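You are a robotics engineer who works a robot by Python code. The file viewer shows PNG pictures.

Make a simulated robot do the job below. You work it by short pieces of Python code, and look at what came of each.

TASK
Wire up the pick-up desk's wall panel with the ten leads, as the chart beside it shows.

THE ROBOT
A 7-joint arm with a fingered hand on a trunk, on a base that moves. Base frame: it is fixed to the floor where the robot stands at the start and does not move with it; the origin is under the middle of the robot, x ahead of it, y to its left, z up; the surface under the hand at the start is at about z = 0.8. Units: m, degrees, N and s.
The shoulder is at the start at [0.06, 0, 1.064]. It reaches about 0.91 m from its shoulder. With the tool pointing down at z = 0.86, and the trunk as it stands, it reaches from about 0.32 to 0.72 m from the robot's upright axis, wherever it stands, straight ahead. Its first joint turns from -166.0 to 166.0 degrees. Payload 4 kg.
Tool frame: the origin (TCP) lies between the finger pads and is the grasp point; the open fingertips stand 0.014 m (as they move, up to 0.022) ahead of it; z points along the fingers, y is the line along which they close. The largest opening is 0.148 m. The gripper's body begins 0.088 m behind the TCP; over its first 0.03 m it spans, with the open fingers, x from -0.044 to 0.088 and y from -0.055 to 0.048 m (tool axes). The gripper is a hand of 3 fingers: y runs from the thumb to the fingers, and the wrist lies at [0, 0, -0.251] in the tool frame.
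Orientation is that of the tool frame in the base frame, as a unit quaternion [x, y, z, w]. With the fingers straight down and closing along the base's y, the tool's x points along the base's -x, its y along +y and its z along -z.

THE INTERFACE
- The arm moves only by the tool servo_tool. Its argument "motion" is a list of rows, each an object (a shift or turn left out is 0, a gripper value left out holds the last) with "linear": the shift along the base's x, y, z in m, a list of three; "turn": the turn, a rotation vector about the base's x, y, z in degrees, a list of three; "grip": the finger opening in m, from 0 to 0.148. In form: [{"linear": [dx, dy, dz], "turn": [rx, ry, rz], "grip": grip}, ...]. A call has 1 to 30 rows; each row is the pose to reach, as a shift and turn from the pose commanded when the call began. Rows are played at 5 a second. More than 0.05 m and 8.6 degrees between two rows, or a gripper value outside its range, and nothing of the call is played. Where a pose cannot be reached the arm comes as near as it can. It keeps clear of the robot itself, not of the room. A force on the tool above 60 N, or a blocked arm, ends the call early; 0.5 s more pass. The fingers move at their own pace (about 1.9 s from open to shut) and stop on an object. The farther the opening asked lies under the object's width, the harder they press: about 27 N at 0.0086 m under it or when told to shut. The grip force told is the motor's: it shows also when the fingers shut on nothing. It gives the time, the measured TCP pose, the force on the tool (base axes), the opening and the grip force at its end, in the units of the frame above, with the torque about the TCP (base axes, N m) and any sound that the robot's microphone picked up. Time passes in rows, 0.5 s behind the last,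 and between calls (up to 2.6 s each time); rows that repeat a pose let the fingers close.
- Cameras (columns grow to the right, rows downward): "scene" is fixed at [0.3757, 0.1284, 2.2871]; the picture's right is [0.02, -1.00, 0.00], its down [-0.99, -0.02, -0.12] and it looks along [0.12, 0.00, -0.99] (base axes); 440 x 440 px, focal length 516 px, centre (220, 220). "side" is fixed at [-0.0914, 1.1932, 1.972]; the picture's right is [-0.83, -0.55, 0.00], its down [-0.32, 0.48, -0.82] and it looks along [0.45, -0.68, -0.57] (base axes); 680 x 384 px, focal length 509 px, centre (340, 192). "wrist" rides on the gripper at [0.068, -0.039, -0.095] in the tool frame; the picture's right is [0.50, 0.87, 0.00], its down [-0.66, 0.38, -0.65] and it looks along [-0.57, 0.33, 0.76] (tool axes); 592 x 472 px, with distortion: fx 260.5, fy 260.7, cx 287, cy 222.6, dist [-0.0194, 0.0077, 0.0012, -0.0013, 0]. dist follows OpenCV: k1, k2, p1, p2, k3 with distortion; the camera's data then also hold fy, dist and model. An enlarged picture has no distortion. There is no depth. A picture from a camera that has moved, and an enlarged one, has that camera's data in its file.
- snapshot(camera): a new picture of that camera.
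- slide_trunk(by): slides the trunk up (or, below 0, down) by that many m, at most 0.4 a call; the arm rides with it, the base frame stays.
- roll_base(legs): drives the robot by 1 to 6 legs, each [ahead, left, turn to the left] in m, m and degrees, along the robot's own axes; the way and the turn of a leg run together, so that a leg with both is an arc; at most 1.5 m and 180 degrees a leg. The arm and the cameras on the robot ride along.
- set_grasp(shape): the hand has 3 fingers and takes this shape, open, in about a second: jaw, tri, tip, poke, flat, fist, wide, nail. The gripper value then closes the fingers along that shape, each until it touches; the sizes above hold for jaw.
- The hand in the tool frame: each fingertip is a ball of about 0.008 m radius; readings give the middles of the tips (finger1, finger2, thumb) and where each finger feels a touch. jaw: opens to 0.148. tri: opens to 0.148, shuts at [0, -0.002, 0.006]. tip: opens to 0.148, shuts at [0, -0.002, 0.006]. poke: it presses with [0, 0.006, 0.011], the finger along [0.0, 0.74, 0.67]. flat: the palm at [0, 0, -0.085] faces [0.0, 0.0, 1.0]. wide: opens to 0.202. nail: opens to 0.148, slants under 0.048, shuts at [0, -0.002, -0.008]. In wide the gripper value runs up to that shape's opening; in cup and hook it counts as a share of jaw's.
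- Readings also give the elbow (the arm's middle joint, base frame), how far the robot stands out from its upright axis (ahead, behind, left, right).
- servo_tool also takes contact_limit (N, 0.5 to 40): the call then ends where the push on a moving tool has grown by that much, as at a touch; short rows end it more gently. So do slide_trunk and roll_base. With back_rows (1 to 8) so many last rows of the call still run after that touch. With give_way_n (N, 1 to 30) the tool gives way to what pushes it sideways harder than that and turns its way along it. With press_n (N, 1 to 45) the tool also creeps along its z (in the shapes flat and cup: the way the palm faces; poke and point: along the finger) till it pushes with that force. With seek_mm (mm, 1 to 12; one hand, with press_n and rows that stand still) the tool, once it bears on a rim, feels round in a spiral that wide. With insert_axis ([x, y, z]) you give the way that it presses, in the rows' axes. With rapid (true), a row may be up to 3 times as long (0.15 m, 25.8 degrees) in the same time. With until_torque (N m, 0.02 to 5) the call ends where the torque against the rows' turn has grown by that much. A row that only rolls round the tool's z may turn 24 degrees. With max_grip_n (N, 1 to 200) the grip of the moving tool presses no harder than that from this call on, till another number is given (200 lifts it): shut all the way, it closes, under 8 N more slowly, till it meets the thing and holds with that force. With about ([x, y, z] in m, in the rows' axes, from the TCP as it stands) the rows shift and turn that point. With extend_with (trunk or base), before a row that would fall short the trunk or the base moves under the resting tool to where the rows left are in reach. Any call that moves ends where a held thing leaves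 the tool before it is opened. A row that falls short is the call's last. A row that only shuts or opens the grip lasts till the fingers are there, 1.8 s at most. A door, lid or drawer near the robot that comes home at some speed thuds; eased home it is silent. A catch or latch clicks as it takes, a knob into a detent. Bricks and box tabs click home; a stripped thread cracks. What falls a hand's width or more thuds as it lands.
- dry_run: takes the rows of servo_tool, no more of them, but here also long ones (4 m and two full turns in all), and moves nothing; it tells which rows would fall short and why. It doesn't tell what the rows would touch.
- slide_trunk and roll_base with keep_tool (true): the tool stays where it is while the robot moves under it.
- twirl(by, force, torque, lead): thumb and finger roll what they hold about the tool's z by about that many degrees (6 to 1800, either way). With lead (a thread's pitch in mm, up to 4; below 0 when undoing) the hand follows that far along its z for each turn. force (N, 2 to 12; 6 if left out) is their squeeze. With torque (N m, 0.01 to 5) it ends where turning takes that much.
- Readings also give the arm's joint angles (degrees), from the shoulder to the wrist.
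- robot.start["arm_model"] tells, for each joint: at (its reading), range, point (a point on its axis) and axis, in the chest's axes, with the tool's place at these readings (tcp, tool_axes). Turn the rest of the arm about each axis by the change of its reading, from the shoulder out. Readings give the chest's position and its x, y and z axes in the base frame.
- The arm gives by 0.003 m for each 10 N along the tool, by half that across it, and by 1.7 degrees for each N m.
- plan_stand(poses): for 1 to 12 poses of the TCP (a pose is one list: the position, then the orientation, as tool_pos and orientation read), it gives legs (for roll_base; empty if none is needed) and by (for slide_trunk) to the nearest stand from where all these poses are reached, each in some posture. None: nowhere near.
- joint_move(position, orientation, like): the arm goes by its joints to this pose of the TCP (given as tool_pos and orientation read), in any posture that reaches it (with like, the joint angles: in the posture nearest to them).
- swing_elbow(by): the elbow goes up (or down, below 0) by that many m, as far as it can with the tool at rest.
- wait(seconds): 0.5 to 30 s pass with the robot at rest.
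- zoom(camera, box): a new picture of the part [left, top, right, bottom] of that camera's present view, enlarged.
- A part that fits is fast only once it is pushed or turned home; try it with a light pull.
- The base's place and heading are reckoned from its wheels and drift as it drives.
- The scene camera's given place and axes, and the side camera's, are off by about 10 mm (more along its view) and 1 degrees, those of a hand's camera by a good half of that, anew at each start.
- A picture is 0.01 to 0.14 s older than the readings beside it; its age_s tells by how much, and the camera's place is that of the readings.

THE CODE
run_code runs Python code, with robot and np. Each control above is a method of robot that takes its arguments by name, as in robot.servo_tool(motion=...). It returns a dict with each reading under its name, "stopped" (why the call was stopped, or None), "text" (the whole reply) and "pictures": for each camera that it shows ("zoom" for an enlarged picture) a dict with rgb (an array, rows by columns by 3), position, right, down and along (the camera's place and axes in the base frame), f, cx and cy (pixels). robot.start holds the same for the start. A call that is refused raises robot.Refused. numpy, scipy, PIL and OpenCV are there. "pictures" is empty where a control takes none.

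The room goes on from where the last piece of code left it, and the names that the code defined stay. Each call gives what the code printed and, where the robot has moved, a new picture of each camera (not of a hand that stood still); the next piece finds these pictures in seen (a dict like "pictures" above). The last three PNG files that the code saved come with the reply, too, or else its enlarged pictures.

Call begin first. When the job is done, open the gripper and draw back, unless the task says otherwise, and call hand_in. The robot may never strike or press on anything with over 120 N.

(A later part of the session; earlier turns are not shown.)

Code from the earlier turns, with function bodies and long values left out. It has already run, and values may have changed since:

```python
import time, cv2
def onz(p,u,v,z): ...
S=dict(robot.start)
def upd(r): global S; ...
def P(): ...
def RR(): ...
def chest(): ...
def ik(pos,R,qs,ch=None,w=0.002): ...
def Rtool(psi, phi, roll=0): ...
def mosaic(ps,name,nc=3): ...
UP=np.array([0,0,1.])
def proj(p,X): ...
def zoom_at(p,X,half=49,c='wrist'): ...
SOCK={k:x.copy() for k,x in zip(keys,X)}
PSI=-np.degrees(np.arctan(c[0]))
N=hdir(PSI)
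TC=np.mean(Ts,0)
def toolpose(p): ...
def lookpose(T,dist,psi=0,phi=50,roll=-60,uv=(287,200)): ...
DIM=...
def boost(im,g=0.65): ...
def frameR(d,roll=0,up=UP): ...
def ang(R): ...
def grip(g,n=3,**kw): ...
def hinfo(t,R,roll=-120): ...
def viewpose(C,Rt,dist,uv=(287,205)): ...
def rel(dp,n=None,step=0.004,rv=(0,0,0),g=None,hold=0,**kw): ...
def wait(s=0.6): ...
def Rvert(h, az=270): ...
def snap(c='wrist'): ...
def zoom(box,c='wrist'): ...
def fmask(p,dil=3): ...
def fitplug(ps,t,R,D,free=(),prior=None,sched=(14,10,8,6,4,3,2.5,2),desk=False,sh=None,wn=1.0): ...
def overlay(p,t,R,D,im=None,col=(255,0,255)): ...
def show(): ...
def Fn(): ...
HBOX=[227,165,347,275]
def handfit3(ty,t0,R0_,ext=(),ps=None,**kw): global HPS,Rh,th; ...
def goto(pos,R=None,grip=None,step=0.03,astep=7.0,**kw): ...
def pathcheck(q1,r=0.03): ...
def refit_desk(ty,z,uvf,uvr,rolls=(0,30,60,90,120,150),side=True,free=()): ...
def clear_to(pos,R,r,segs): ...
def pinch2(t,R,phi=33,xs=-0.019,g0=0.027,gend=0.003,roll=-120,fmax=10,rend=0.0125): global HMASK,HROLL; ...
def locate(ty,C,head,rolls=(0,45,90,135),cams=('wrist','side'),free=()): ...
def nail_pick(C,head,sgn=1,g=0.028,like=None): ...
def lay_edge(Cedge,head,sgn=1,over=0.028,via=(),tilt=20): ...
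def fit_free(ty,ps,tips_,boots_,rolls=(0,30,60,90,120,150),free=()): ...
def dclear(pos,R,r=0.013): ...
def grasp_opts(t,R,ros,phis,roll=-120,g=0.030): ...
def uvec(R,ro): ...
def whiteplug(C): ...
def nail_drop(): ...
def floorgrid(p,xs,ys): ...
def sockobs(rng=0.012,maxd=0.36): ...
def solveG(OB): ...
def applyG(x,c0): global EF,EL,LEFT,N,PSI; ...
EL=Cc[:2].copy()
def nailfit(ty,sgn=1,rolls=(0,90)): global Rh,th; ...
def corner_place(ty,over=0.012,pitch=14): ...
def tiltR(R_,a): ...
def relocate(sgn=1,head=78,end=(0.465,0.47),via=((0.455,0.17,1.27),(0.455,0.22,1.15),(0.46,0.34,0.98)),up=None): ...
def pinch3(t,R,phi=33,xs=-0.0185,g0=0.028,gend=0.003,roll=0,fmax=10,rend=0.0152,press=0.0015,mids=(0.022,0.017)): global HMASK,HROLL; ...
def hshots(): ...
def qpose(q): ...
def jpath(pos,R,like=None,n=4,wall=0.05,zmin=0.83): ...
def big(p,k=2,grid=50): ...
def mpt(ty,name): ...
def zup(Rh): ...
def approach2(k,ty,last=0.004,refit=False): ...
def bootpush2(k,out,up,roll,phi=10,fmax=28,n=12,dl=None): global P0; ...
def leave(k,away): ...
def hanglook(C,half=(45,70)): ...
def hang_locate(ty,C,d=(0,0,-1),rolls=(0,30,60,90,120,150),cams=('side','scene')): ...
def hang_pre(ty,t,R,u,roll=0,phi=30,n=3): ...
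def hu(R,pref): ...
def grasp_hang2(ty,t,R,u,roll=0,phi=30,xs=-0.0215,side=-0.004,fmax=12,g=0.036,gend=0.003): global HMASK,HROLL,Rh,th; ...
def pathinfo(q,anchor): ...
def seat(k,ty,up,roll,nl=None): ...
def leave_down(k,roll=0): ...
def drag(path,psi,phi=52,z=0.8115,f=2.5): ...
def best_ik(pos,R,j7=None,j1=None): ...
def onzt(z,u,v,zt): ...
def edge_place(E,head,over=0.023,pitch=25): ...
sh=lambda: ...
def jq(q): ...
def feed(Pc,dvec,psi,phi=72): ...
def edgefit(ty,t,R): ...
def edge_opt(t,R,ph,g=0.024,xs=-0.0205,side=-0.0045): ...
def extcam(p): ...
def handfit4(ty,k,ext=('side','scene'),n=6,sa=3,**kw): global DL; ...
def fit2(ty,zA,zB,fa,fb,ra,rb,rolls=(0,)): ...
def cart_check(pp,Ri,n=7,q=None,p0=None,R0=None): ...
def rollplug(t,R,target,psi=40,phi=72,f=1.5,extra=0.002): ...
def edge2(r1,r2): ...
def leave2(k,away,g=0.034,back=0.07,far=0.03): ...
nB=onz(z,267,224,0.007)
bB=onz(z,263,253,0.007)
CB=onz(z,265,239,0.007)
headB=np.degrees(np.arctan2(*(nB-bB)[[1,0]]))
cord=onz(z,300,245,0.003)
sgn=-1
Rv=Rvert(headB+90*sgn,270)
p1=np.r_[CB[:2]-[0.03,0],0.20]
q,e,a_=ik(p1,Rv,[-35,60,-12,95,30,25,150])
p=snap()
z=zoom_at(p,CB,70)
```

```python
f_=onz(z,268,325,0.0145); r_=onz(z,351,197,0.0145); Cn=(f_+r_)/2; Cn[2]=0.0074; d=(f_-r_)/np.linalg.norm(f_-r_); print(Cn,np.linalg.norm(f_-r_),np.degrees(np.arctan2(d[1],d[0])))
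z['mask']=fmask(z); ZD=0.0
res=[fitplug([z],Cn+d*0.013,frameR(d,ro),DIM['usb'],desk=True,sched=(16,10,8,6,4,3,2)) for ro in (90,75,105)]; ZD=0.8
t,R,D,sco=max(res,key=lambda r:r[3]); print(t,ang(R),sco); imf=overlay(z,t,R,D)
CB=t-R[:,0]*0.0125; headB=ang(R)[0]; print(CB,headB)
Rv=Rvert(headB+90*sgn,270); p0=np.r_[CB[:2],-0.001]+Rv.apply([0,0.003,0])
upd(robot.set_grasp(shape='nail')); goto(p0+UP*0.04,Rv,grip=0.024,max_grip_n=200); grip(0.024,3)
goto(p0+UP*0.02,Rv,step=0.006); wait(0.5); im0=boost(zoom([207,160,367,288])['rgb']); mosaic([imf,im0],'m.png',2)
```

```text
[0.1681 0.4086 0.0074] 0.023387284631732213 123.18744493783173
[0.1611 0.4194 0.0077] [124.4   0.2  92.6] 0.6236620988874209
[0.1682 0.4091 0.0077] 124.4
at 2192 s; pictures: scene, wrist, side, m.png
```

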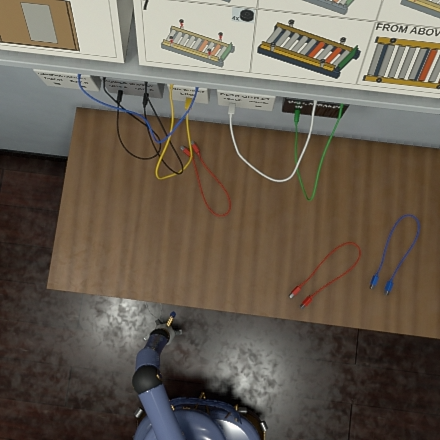

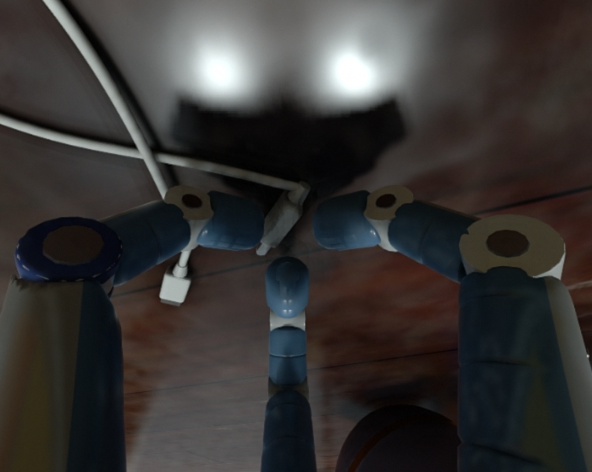

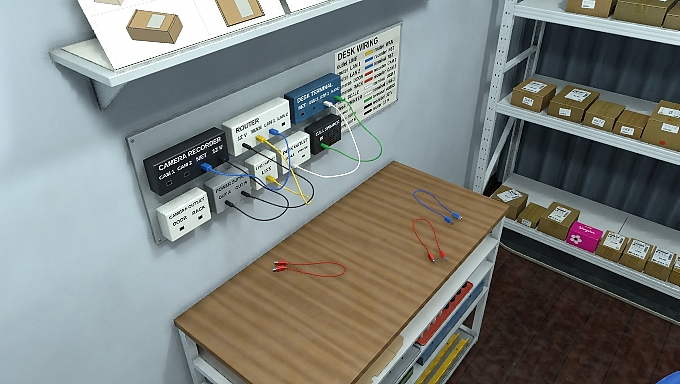

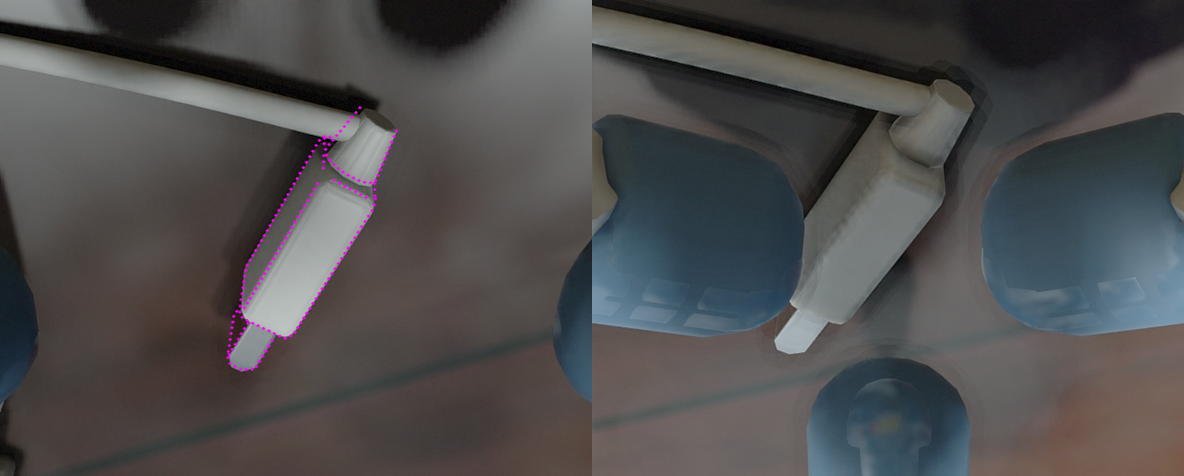

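```python
goto(p0,Rv,step=0.003,contact_limit=3); show()
grip(0,6,max_grip_n=5,press_n=3); show()
rel(UP*0.024,step=0.006); wait(0.5); show(); im0=boost(zoom([207,160,367,288])['rgb'])
assert S['finger_gap']>0.011
goto(P()+UP*0.10-N*0.02,Rv,step=0.008); wait(0.5); show(); mosaic([im0,boost(zoom([207,160,367,288])['rgb'])],'m.png',2)
```

```text
t 2193.5 pos [0.1651, 0.4088, -0.0001] F(n,l,u) [-0.8  0.4  2.3] gap 0.0242 gf 0.1 r [19.  20.1 20.3] touch XXX
t 2195.5 pos [0.1666, 0.4083, -0.0012] F(n,l,u) [0.1 0.4 2.4] gap 0.0132 gf 4.9 r [14.4 11.4 13.7] touch XXX
t 2197.2 pos [0.1647, 0.4084, 0.0214] F(n,l,u) [ 0.4  0.4 -0.4] gap 0.0123 gf 3.3 r [14.9 11.5 13.8] touch XXX
t 2200.8 pos [0.1455, 0.4098, 0.1208] F(n,l,u) [ 0.2 -0.  -0.4] gap 0.0124 gf 3.2 r [13.7 11.7 13.8] touch XXX
at 2201 s; pictures: scene, wrist, side, m.png
```

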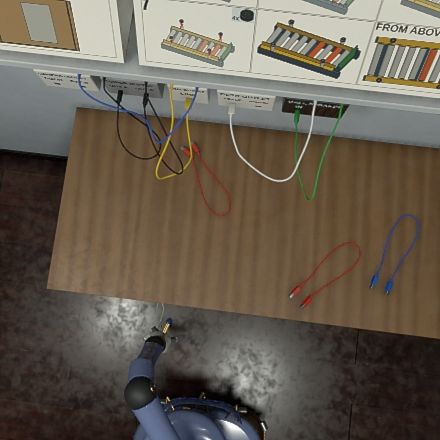

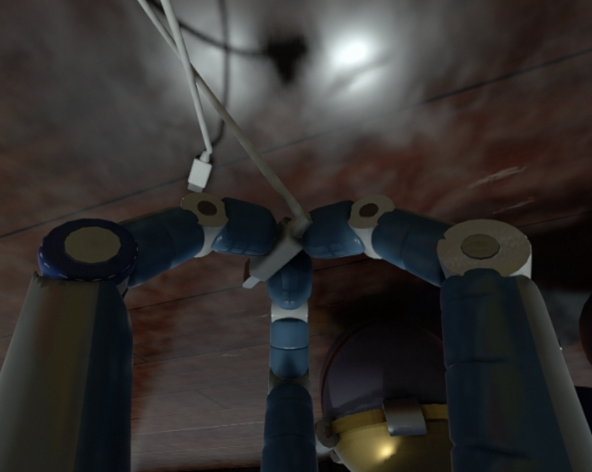

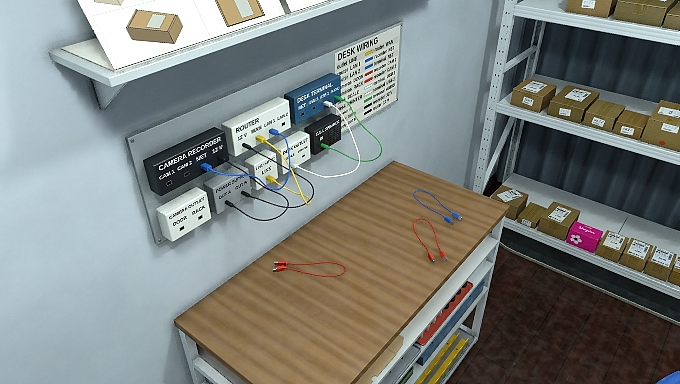

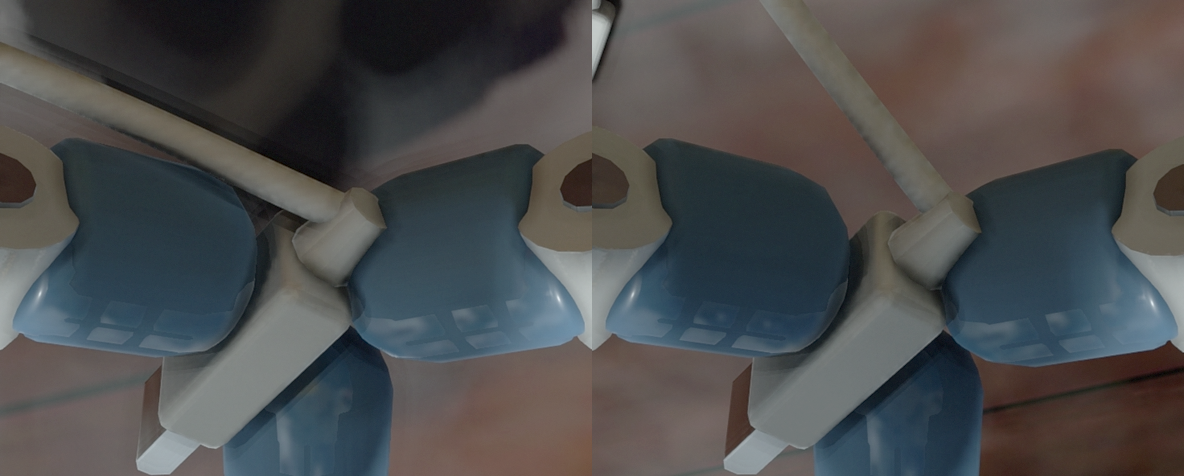

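```python
goto(np.array([0.12,0.43,0.30]),Rv,step=0.01); show(); im0=boost(snap()['rgb'])
upd(robot.slide_trunk(by=0.25)); wait(1.5); show(); print(S['joint angles']); mosaic([im0,boost(snap()['rgb'])],'m.png',2)
```

```text
t 2204.9 pos [0.1203, 0.4312, 0.2999] F(n,l,u) [0.7 0.4 0. ] gap 0.0124 gf 3.7 r [14.  11.7 13.8] touch XXX
t 2209.9 pos [0.1198, 0.4293, 0.55] F(n,l,u) [-0.   0.1 -0.4] gap 0.0124 gf 3.6 r [14.  11.7 13.8] touch XXX
[-47.7, 38.4, -20.3, 117.7, 26.9, 28.1, 147.2]
at 2210 s; pictures: scene, wrist, side, m.png
```

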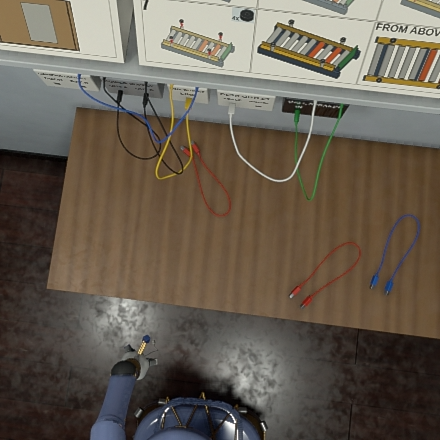

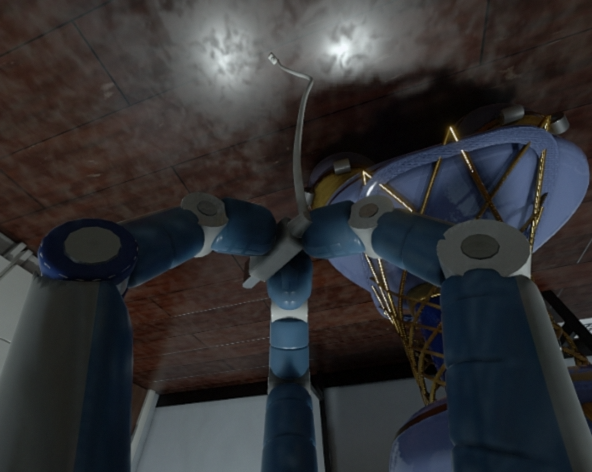

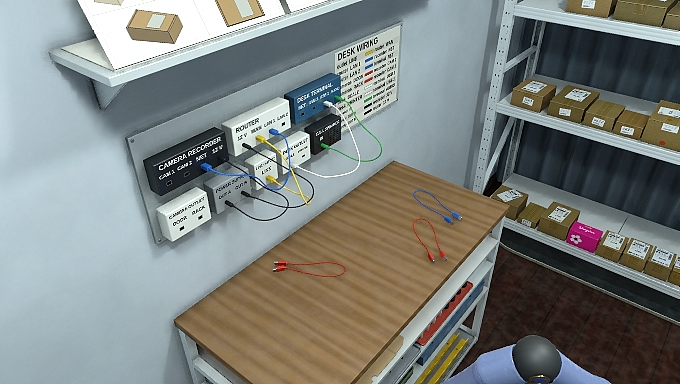

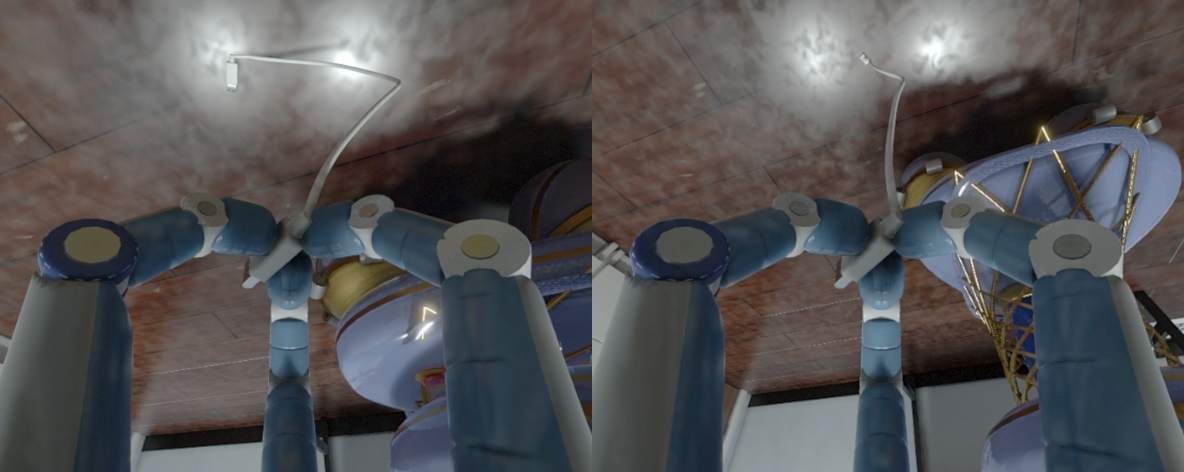

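```python
upd(robot.slide_trunk(by=0.28)); print(chest()[0],P())
h=headB
goto(np.array([0.11,0.33,1.05]),Rvert(h+60+90*sgn,270),step=0.012,astep=4); 
goto(np.array([0.12,0.25,1.31]),tiltR(Rvert(h+130+90*sgn,270),15),step=0.012,astep=4)
goto(np.array([0.12,0.24,1.32]),tiltR(Rvert(h+200+90*sgn,270),15),step=0.012,astep=4)
goto(np.array([0.12,0.23,1.32]),tiltR(Rvert(h+270+90*sgn,270),15),step=0.012,astep=4); wait(2); show(); print(S['joint angles'],S['robot x, y, heading'])
```

```text
[-0.3063  0.2674  1.109 ] [0.1194 0.4296 0.8305]
t 2235.9 pos [0.1209, 0.2293, 1.3198] F(n,l,u) [-0.2 -0.1 -0.3] gap 0.0116 gf 2.8 r [13.5 10.5 13.8] touch XXX
[-49.1, -8.7, -39.4, 82.3, -8.3, 89.7, -122.3] [-0.3055, 0.2682, -5.8]
at 2236 s; pictures: scene, wrist, side
```

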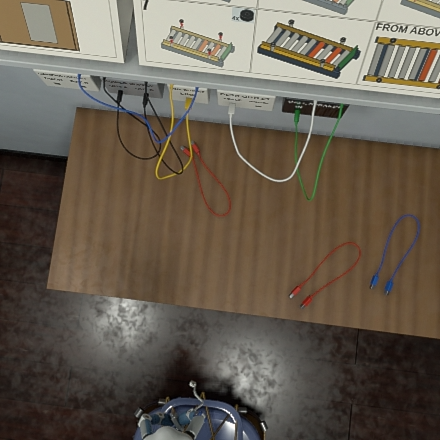

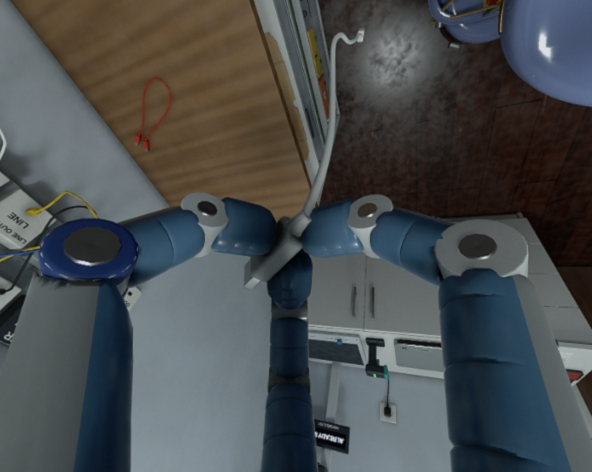

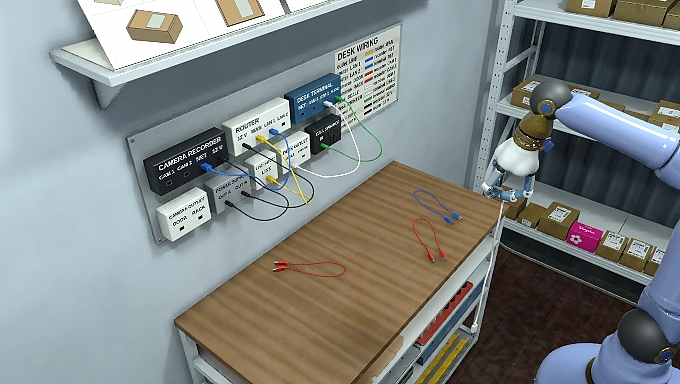

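```python
upd(robot.roll_base(legs=[[0.15,0.125,0],[0.148,0,0]])); wait(3); show(); print(S['robot x, y, heading'],S['stopped'])
p=snap(); im=boost(p['rgb'])
for j in SOCK:
    u_,v_,d_=proj(p,SOCK[j])[0]
    if d_>0: cv2.drawMarker(im,(int(u_),int(v_)),(255,0,0),cv2.MARKER_CROSS,6,1)
mosaic([cv2.resize(im,None,fx=1.5,fy=1.5)],'m.png',1)
```

```text
t 2242.0 pos [0.4258, 0.3213, 1.3215] F(n,l,u) [ 0.  -0.  -0.2] gap 0.0117 gf 3.7 r [13.1 11.8 13.8] touch XXX
[-0.002, 0.3625, -6.1] None
at 2242 s; pictures: scene, wrist, side, m.png
```

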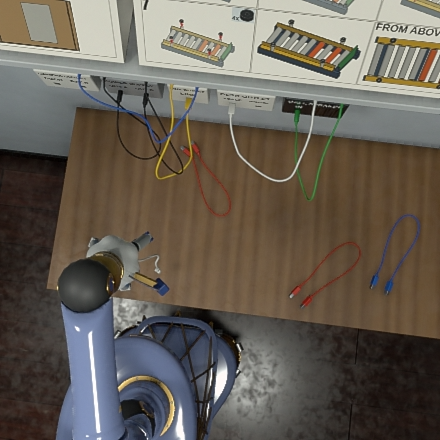

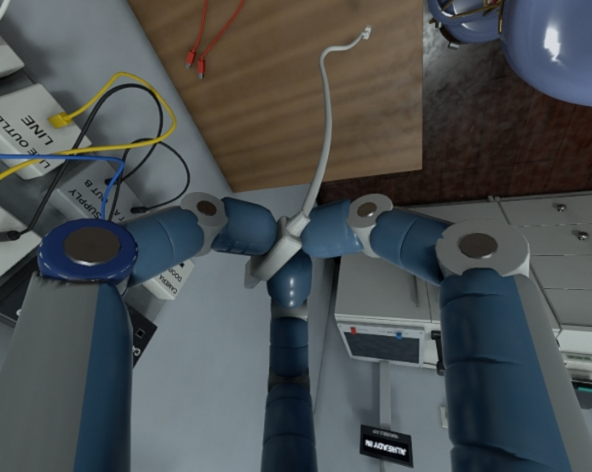

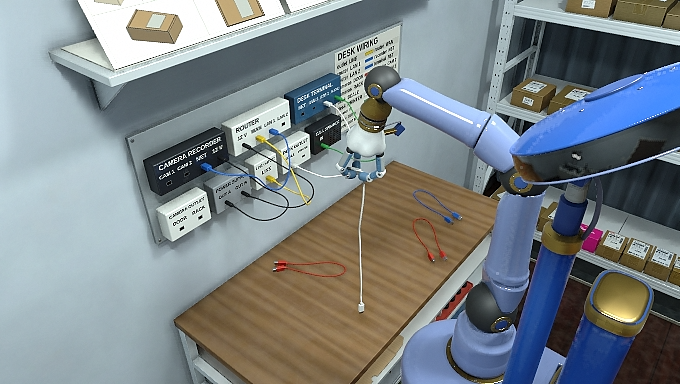

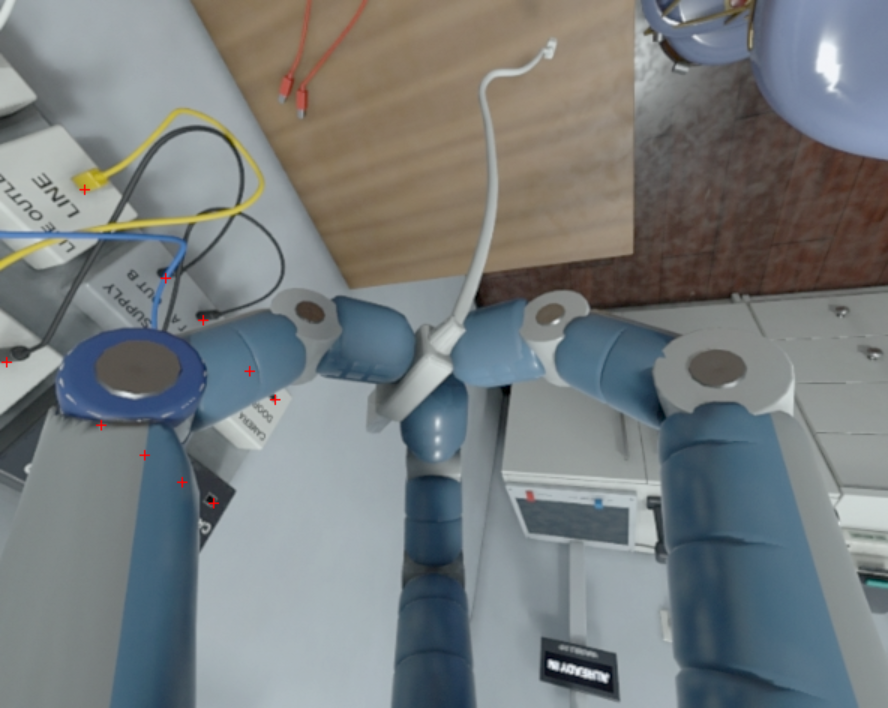

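```python
goto(np.array([0.41,0.15,1.30]),tiltR(Rvert(30+90*sgn,270),15),step=0.007); wait(2)
goto(np.array([0.425,0.21,1.24]),tiltR(Rvert(40+90*sgn,270),15),step=0.007)
goto(np.array([0.45,0.29,1.13]),tiltR(Rvert(55+90*sgn,270),8),step=0.012)
Rs=Rvert(68+90*sgn,270)
goto(np.array([0.485,0.39,0.98]),Rs,step=0.012); goto(np.array([0.53,0.51,0.825]),Rs,step=0.012); wait(0.5); show(); print(S['joint angles'])
p_=P(); goto(np.r_[p_[:2],0.799],None,step=0.003,contact_limit=2); wait(8); show(); im0=boost(zoom([207,160,367,288])['rgb'])
mosaic([im0],'m.png',1)
```

```text
near joint limit [ -38.5   24.5  -33.7  108.5   17.1   52.  -167.9]
t 2264.2 pos [0.53, 0.509, 0.8243] F(n,l,u) [ 0.4  0.  -0.2] gap 0.0116 gf 3.0 r [13.9 12.2 13.8] touch XXX
[-35.9, 48.3, -15.9, 96.0, 19.5, 38.3, -154.7]
t 2274.5 pos [0.5291, 0.5095, 0.7999] F(n,l,u) [-0.1 -0.2  0.7] gap 0.0117 gf 3.3 r [13.9 12.2 13.8] touch XXX
at 2275 s; pictures: scene, wrist, side, m.png
```

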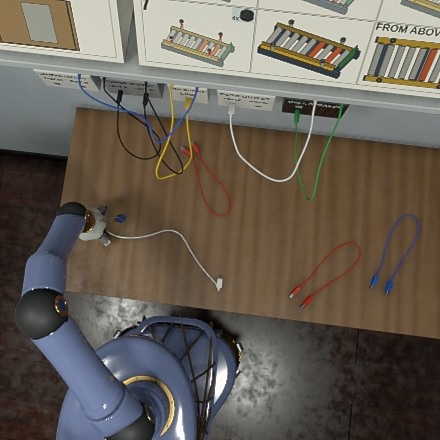

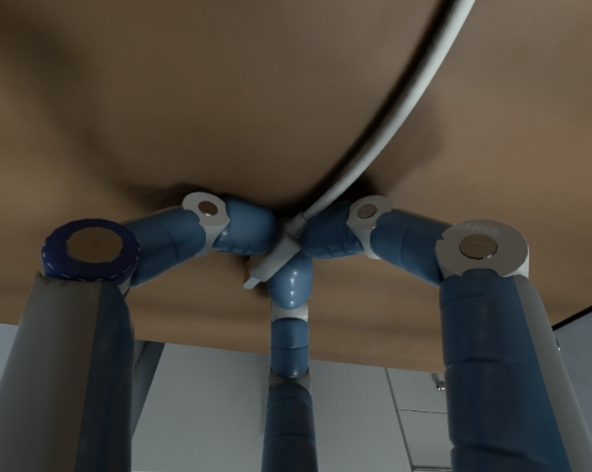

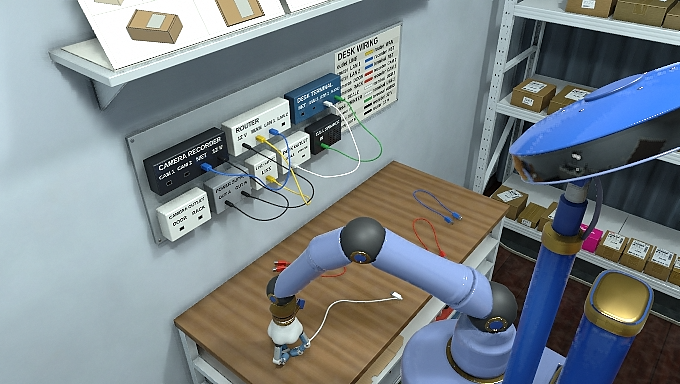

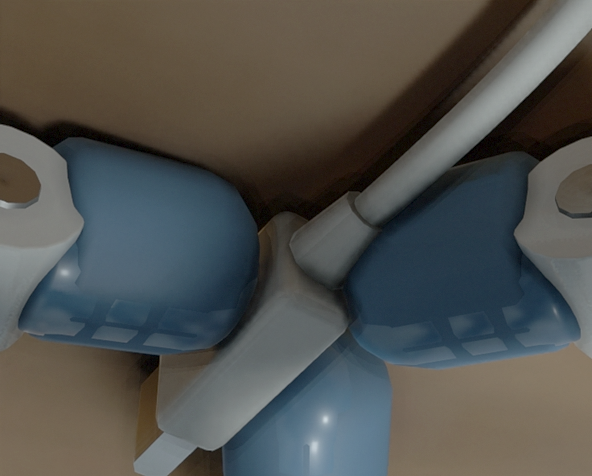

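```python
for g in (0.016,0.022,0.032): grip(g,3,max_grip_n=200)
wait(1); im0=boost(zoom([207,160,367,288])['rgb'])
rel(UP*0.012,step=0.004); rel(UP*0.075,step=0.02); upd(robot.set_grasp(shape='jaw')); grip(0.06,2); wait(1)
z=zoom_at(snap(),np.array([0.53,0.51,0.807]),70); mosaic([im0,z],'m.png',2)
```

```text
at 2285 s; pictures: scene, wrist, side, m.png
```

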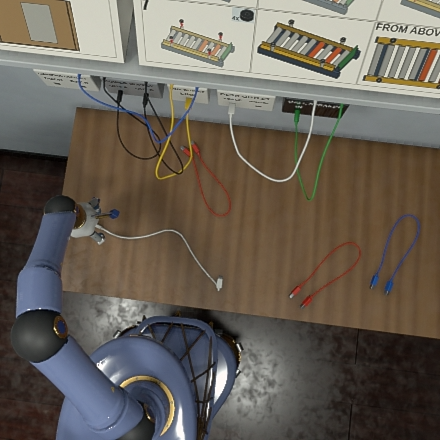

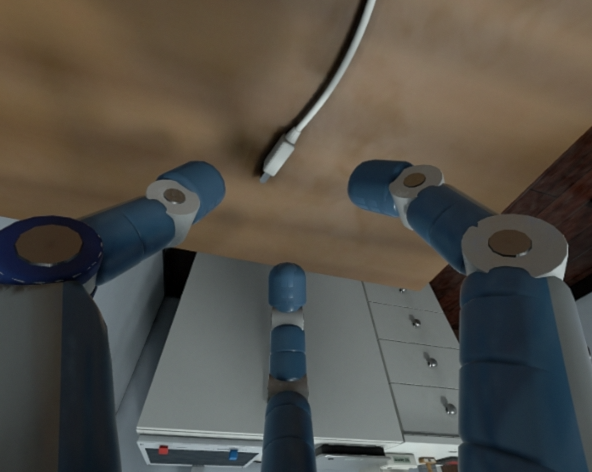

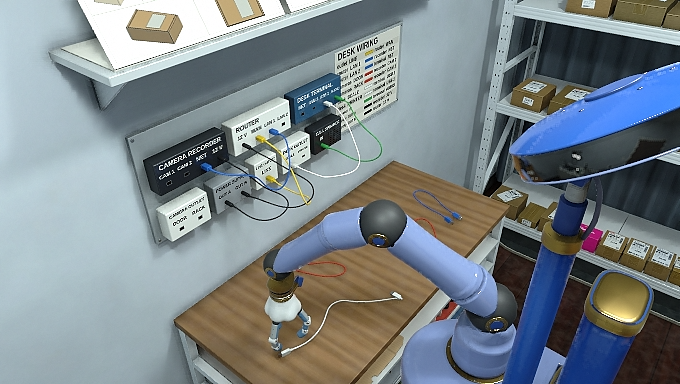

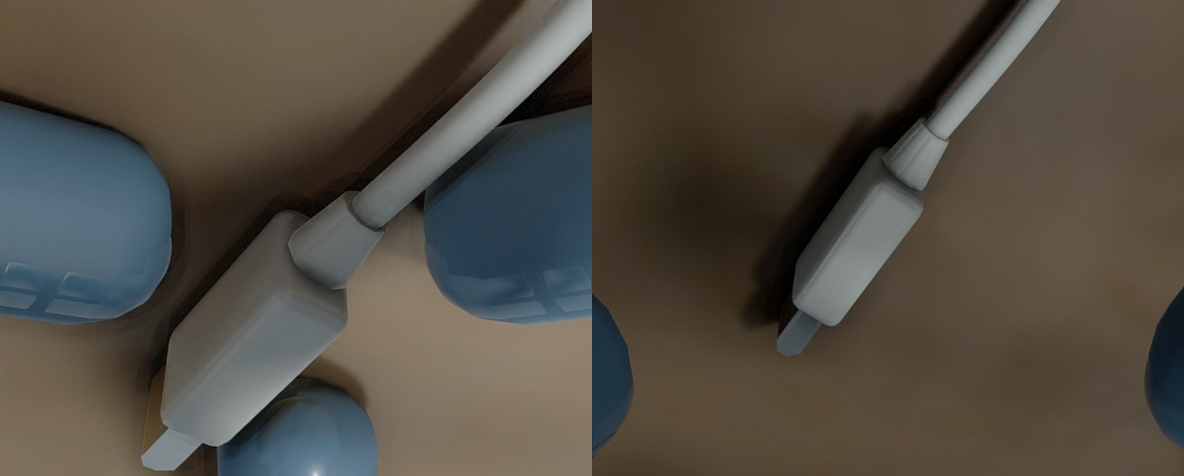

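```python
goto(np.array([0.48,0.45,1.05]),RR(),step=0.025); grip(0.148,2); upd(robot.slide_trunk(by=float(1.15-chest()[0][2])))
views=[(SOCK['CAM2']-UP*0.05,0.24,0,45),(SOCK['TNET']-UP*0.04,0.24,-15,45),(SOCK['USB1']-UP*0.04,0.24,-40,42)]
for T,dist,psi,phi in views:
    pv,Rv_=lookpose(T,dist,psi,phi); q,e,a_=best_ik(pv,Rv_); print(pv.round(3),q.round(0),round(e,4),'tips',(pv+Rv_.apply([[0.071,0.041,0.006],[-0.071,0.041,0.006],[0,-0.082,0.006]])).round(2).tolist(),'cam',(pv+Rv_.apply(TC)).round(2))
```

```text
[0.788 0.485 1.355] [-20.  50.  -7.  13.  -3.  71. 131.] 0.0077 tips [[0.82, 0.41, 1.38], [0.73, 0.49, 1.29], [0.82, 0.56, 1.38]] cam [0.78 0.49 1.47]
[0.735 0.067 1.364] [ 20.  49.   3.  13.   5.  71. 111.] 0.0079 tips [[0.75, -0.01, 1.39], [0.68, 0.08, 1.3], [0.79, 0.13, 1.39]] cam [0.73 0.07 1.48]
[0.731 0.033 1.362] [ 14.  50.  -9.  13.  -6.  69. 137.] 0.0074 tips [[0.71, -0.04, 1.39], [0.69, 0.07, 1.3], [0.8, 0.07, 1.39]] cam [0.72 0.04 1.47]
at 2290 s; pictures: scene, wrist, side
```

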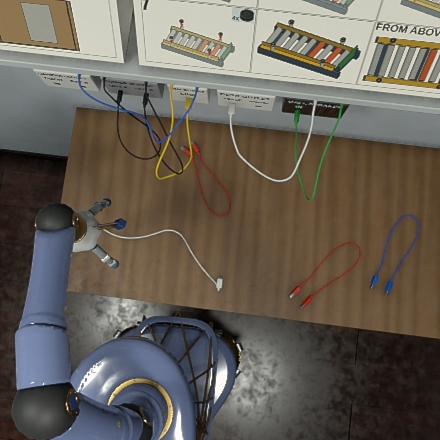

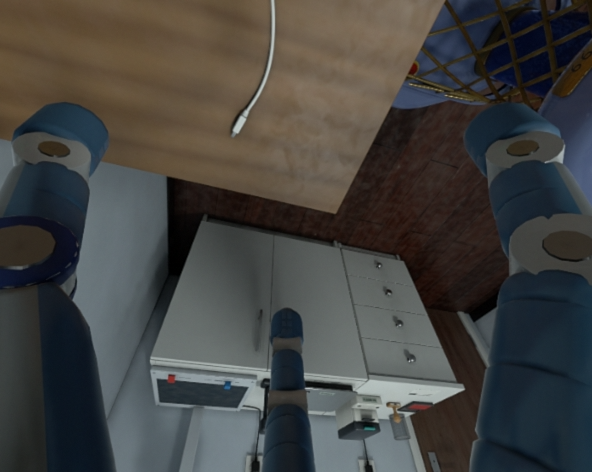

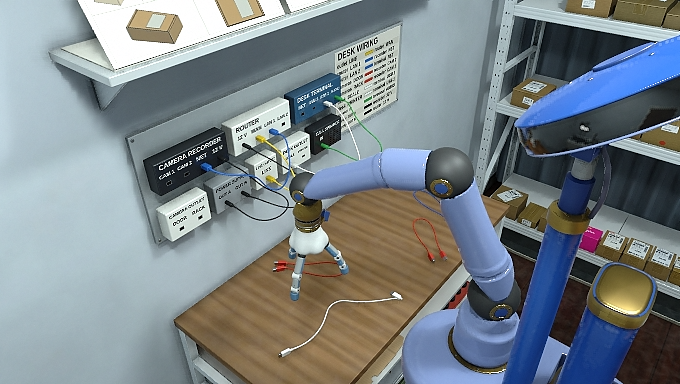

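```python
views=[(SOCK['CAM2']-UP*0.05,0.27,5,5),(SOCK['CAM2']-UP*0.05,0.30,30,3),(SOCK['TNET']-UP*0.04,0.27,-15,5),(SOCK['TNET']-UP*0.04,0.30,-45,3)]
VP=[]
for T,dist,psi,phi in views:
    pv,Rv_=lookpose(T,dist,psi,phi); q,e,a_=best_ik(pv,Rv_); VP.append((pv,Rv_)); print(pv.round(3),q.round(0),round(e,4),'tips',(pv+Rv_.apply([[0.071,0.041,0.006],[-0.071,0.041,0.006],[0,-0.082,0.006]])).round(2).tolist(),'cam',(pv+Rv_.apply(TC)).round(2))
print(pathcheck(best_ik(*VP[0])[0]))
```

```text
[0.693 0.474 1.322] [-22.  11.  -2. 109.  21. -26. 102.] 0.0 tips [[0.71, 0.4, 1.36], [0.69, 0.47, 1.24], [0.7, 0.55, 1.36]] cam [0.62 0.47 1.41]
[0.687 0.407 1.337] [ 63.  51.  94. 104.   3.  -5.  66.] 0.0 tips [[0.73, 0.35, 1.38], [0.69, 0.41, 1.25], [0.66, 0.47, 1.38]] cam [0.62 0.37 1.42]
[0.644 0.092 1.332] [ 29.  10.   6. 108. -34. -27. 149.] 0.0 tips [[0.63, 0.02, 1.37], [0.64, 0.09, 1.25], [0.67, 0.16, 1.37]] cam [0.57 0.11 1.41]
[0.659 0.169 1.346] [ -5.  14.  -0. 102.  69. -48.  63.] 0.0 tips [[0.61, 0.11, 1.39], [0.66, 0.17, 1.26], [0.71, 0.21, 1.39]] cam [0.6  0.22 1.43]
(0.106, 1.071)
at 2290 s; pictures: none, as the robot has not moved
```

```python
OB=[]
jpath(VP[0][0]+UP*0.05-N*0.03,VP[0][1],n=4); OB+=sockobs(0.014,0.42)
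goto(VP[1][0]+UP*0.04-N*0.03,Rtool(PSI+25,5,-60),step=0.02,astep=5); OB+=sockobs(0.014,0.42)
goto(VP[3][0]+UP*0.04-N*0.02,VP[3][1],step=0.02,astep=5); OB+=sockobs(0.014,0.42)
goto(VP[2][0]+UP*0.05,VP[2][1],step=0.02,astep=5); OB+=sockobs(0.014,0.42); print(S['joint angles'])
Gx,Gc=solveG(OB)
```

```text
jpath [-13.5, 3.4, 9.1, 108.6, 35.1, -20.2, 87.1] 0.134 1.073
[('DOOR', np.float64(-7.7), np.float64(5.1)), ('RACK', np.float64(-6.6), np.float64(4.5)), ('CAM1', np.float64(-7.8), np.float64(2.8)), ('CAM2', np.float64(-6.9), np.float64(2.5))]
  near joint limit [  4.    1.7   7.1 109.7 -54.3 -26.2 169.1]
[('RACK', np.float64(-6.3), np.float64(5.3)), ('CAM1', np.float64(-8.1), np.float64(3.4)), ('CAM2', np.float64(-6.9), np.float64(3.0))]
[('PRINTER', np.float64(-6.1), np.float64(-1.6)), ('LAN2', np.float64(-5.4), np.float64(-0.6)), ('TNET', np.float64(-6.1), np.float64(-1.4)), ('USB1', np.float64(-6.6), np.float64(-1.5))]
[('PRINTER', np.float64(-3.2), np.float64(-0.7)), ('LAN2', np.float64(-3.4), np.float64(-0.4)), ('TNET', np.float64(-3.2), np.float64(-1.2)), ('USB1', np.float64(-3.3), np.float64(-1.3))]
[41.1, 8.2, 19.3, 102.2, -43.3, -19.4, 157.8]
G [ 0.2782 -5.0621 -0.2583] -0.6127810587792468 rms 0.6881521093350117 [1.2 1.2 1.1 1.3 0.6 0.3 0.3 0.5 0.4 0.4 0.2 1.9 1.5 1.9 2.1]
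at 2305 s; pictures: scene, wrist, side, 3164_zoom.png, 3165_zoom.png, 3166_zoom.png
```

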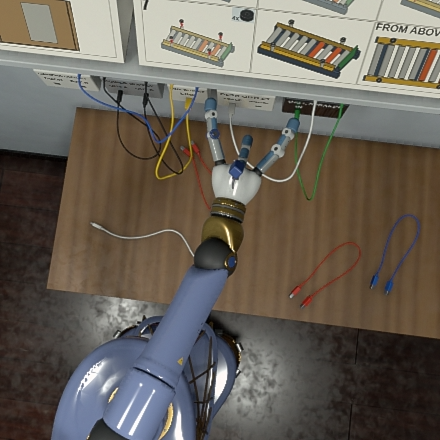

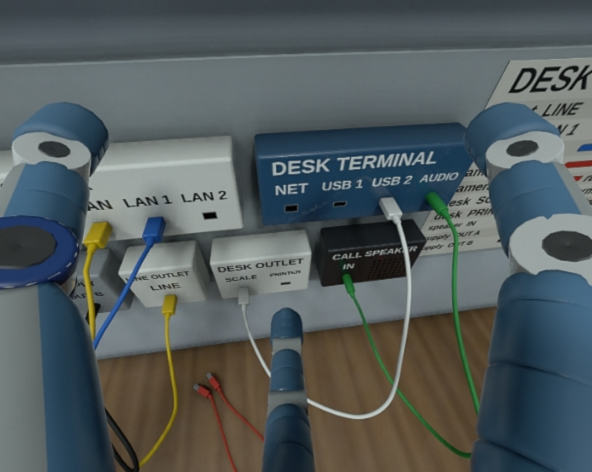

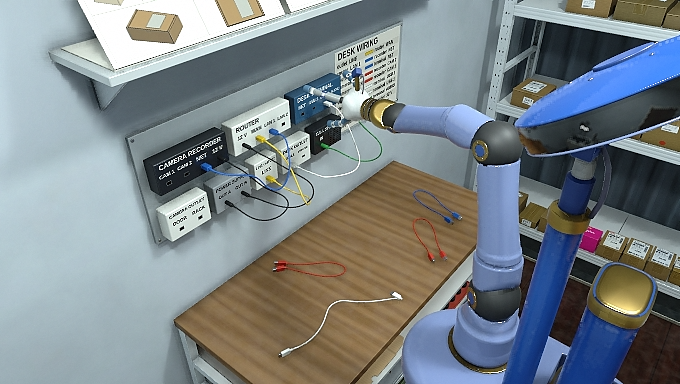

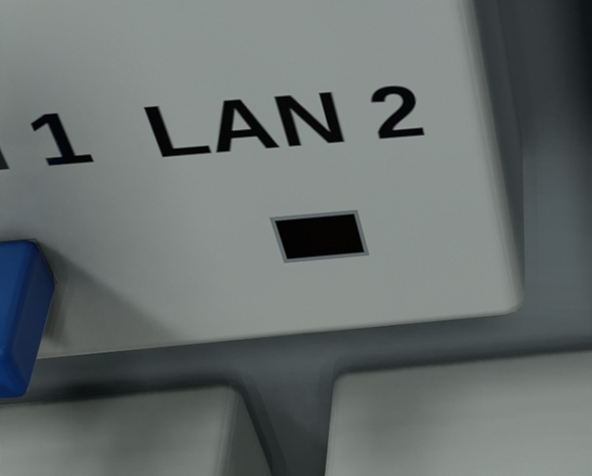

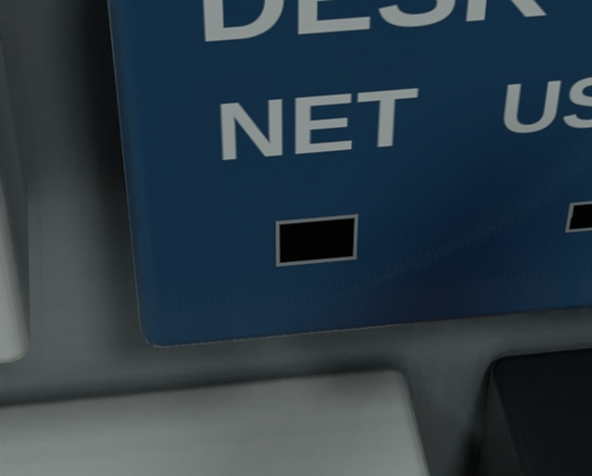

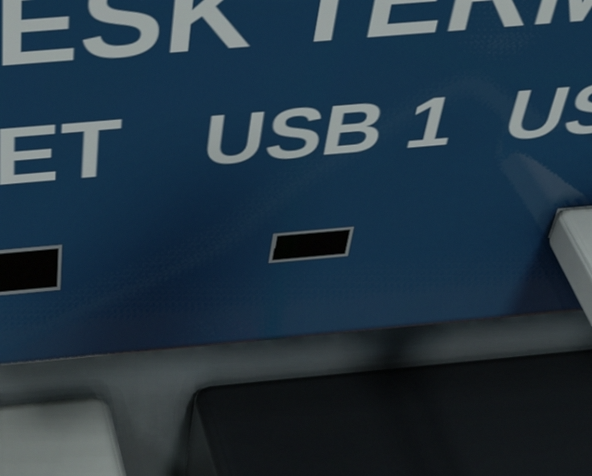

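```python
applyG(Gx,Gc); Ee=EL+N[:2]*0.078; print(PSI,SOCK['USB1'],SOCK['CAM1'])
goto(P()-N*0.12,RR(),step=0.025); grip(0.06,2)
C=np.array([0.53,0.515,0.807]); gR=Rtool(62,33,0); vp=viewpose(C,gR,0.165); q,e,a_=best_ik(vp+UP*0.1,gR); print(q.round(0),pathcheck(q),pathinfo(q,C)[1],S['joint angles'])
```

```text
-7.784704289558684 [0.7607 0.0014 1.279 ] [0.8331 0.5315 1.2797]
  near joint limit [ 34.9 -10.5   2.  121.9 -58.  -29.1 172.8]
[ 11.  41.   8. 122.  94.  48.  20.] (0.192, 0.915) [[0.53, 0.11, 1.38], [0.55, 0.07, 1.28], [0.54, 0.09, 1.16], [0.53, 0.16, 1.04], [0.51, 0.27, 0.97], [0.51, 0.39, 0.94], [0.53, 0.47, 0.94]] [35.0, -10.4, 2.1, 121.8, -58.1, -29.0, 172.9]
at 2308 s; pictures: scene, wrist, side
```

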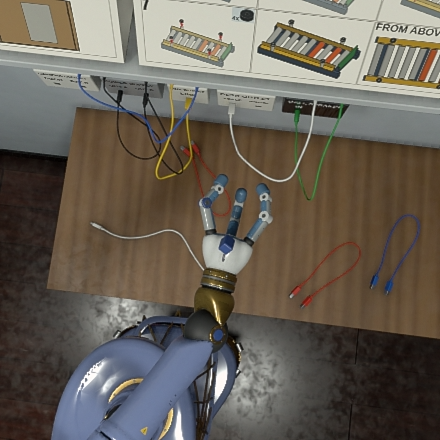

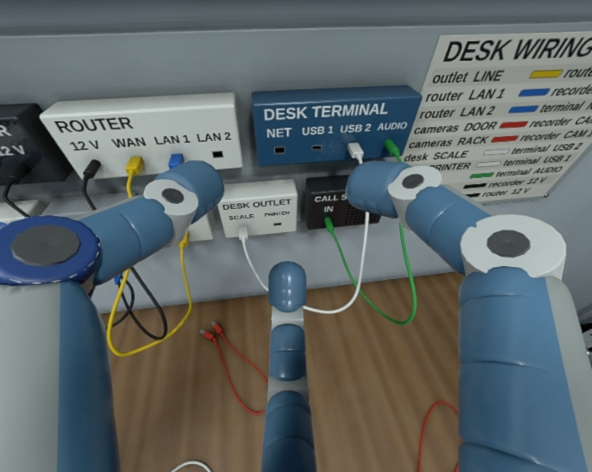

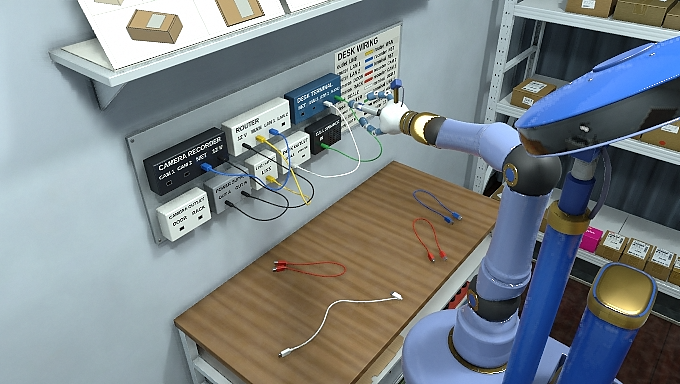

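```python
jpath(vp+UP*0.1,gR,like=q,n=5); upd(robot.slide_trunk(by=-0.03)); goto(vp,gR,step=0.015); wait(1)
t,R,ims,ps=locate('usb',C,62,rolls=(90,),cams=('wrist','side')); mosaic(ims,'m.png',2); print(S['joint angles'],DIM['usb'])
```

```text
jpath [12.3, 41.3, 9.7, 122.0, 93.5, 47.6, 19.8] 0.192 0.915
located [0.5417 0.5222 0.8064] [63.4 -0.1 90. ] [(0.69, 90), (0.32, 86), (0.32, 86)] {}
[11.5, 53.1, 8.5, 118.0, 99.1, 48.5, 9.4] {'L': 0.026, 'W': 0.0148, 'H': 0.009, 'nl': 0.009, 'nw': 0.012, 'nh': 0.0046, 'rnd': 0, 'b0': 0.0082, 'b1': 0.0056, 'bl': 0.008, 'ch': 0.0012, 'cl': 0.0018}
at 2318 s; pictures: scene, wrist, side, m.png
```

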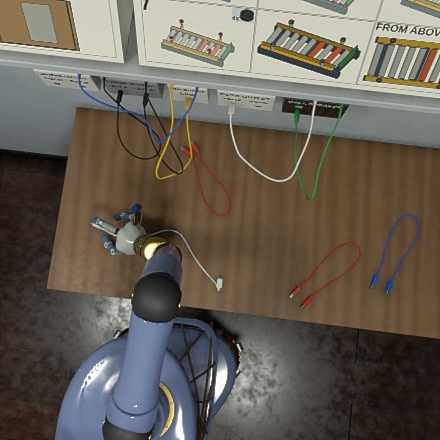

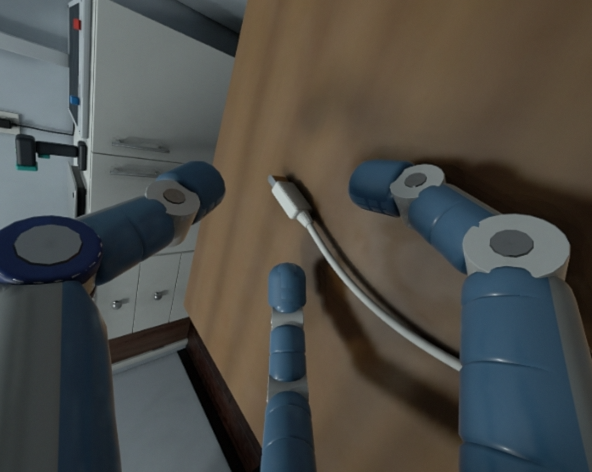

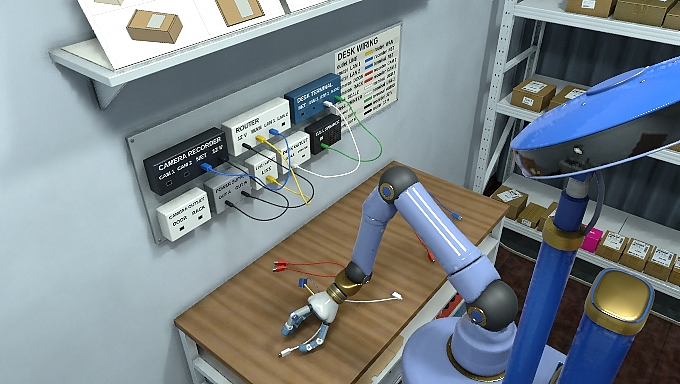

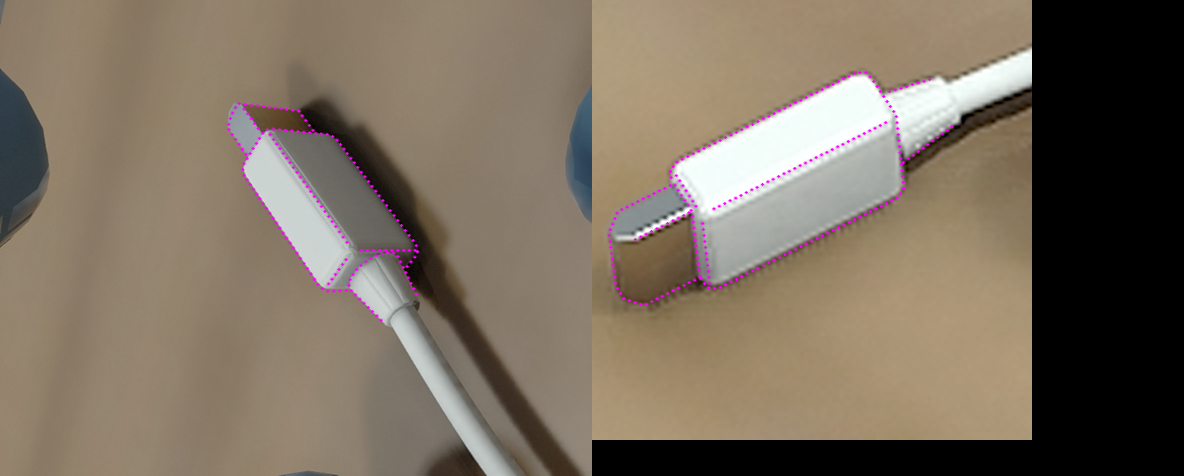

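```python
gp,gR=pinch3(t,R,phi=33,xs=-0.0185,g0=0.028,gend=0.002,roll=0,fmax=10,rend=0.0137,mids=(0.021,0.015))
tp,Rt=toolpose(snap()); th,Rh=Rt.T@(t-tp),Rt.T@R; print(hinfo(th,Rh,0)); im0=boost(zoom(HBOX)['rgb'])
rel(UP*0.012,step=0.003); wait(2); show(); ims=handfit3('usb',th,Rh,ext=('side','scene'),n=6); mosaic([im0]+ims,'m.png',2)
```

```text
STOPPED stopped in row 6: the force on the tool changed by as much a
t 2322.7 pos [0.5313, 0.5039, 0.8209] F(n,l,u) [-1.   0.1  0.9] gap 0.0279 gf 0.0 r [22.2 21.8 22.4] touch XX-
  stopped: stopped in row 6: the force on the tool changed by as much as was aske
  desk vs plan 0.1
t 2325.4 pos [0.5326, 0.5046, 0.8155] F(n,l,u) [-0.2  0.4 -0.3] gap 0.0176 gf 5.3 r [13.3 11.2 11.4] touch XX-
t 2326.7 pos [0.5326, 0.5045, 0.8155] F(n,l,u) [-0.1  0.3  0. ] gap 0.0152 gf 9.6 r [11.3 10.2  9. ] touch XXX
front(fwd,left,up) [22.2  -0.75  2.63] yaw,tilt,roll [-0.2 32.9 90.1]
t 2329.8 pos [0.5331, 0.5069, 0.8288] F(n,l,u) [ 0.   0.1 -0.3] gap 0.0151 gf 10.4 r [10.2 11.7  9. ] touch XXX
    front(fwd,left,up) [22.77  1.39  3.72] yaw,tilt,roll [ 2.7 28.9 90. ] 0.54 [array([0.8, 0.1]), array([0.1, 1.3])]
    front(fwd,left,up) [22.77  1.39  3.72] yaw,tilt,roll [ 2.7 28.9 90. ] 0.54 [array([0.8, 0.1]), array([0.1, 1.3])]
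    front(fwd,left,up) [22.76  1.39  3.72] yaw,tilt,roll [ 2.7 28.9 90. ] 0.54 [array([0.8, 0.1]), array([0.1, 1.3])]
at 2330 s; pictures: scene, wrist, side, m.png
```

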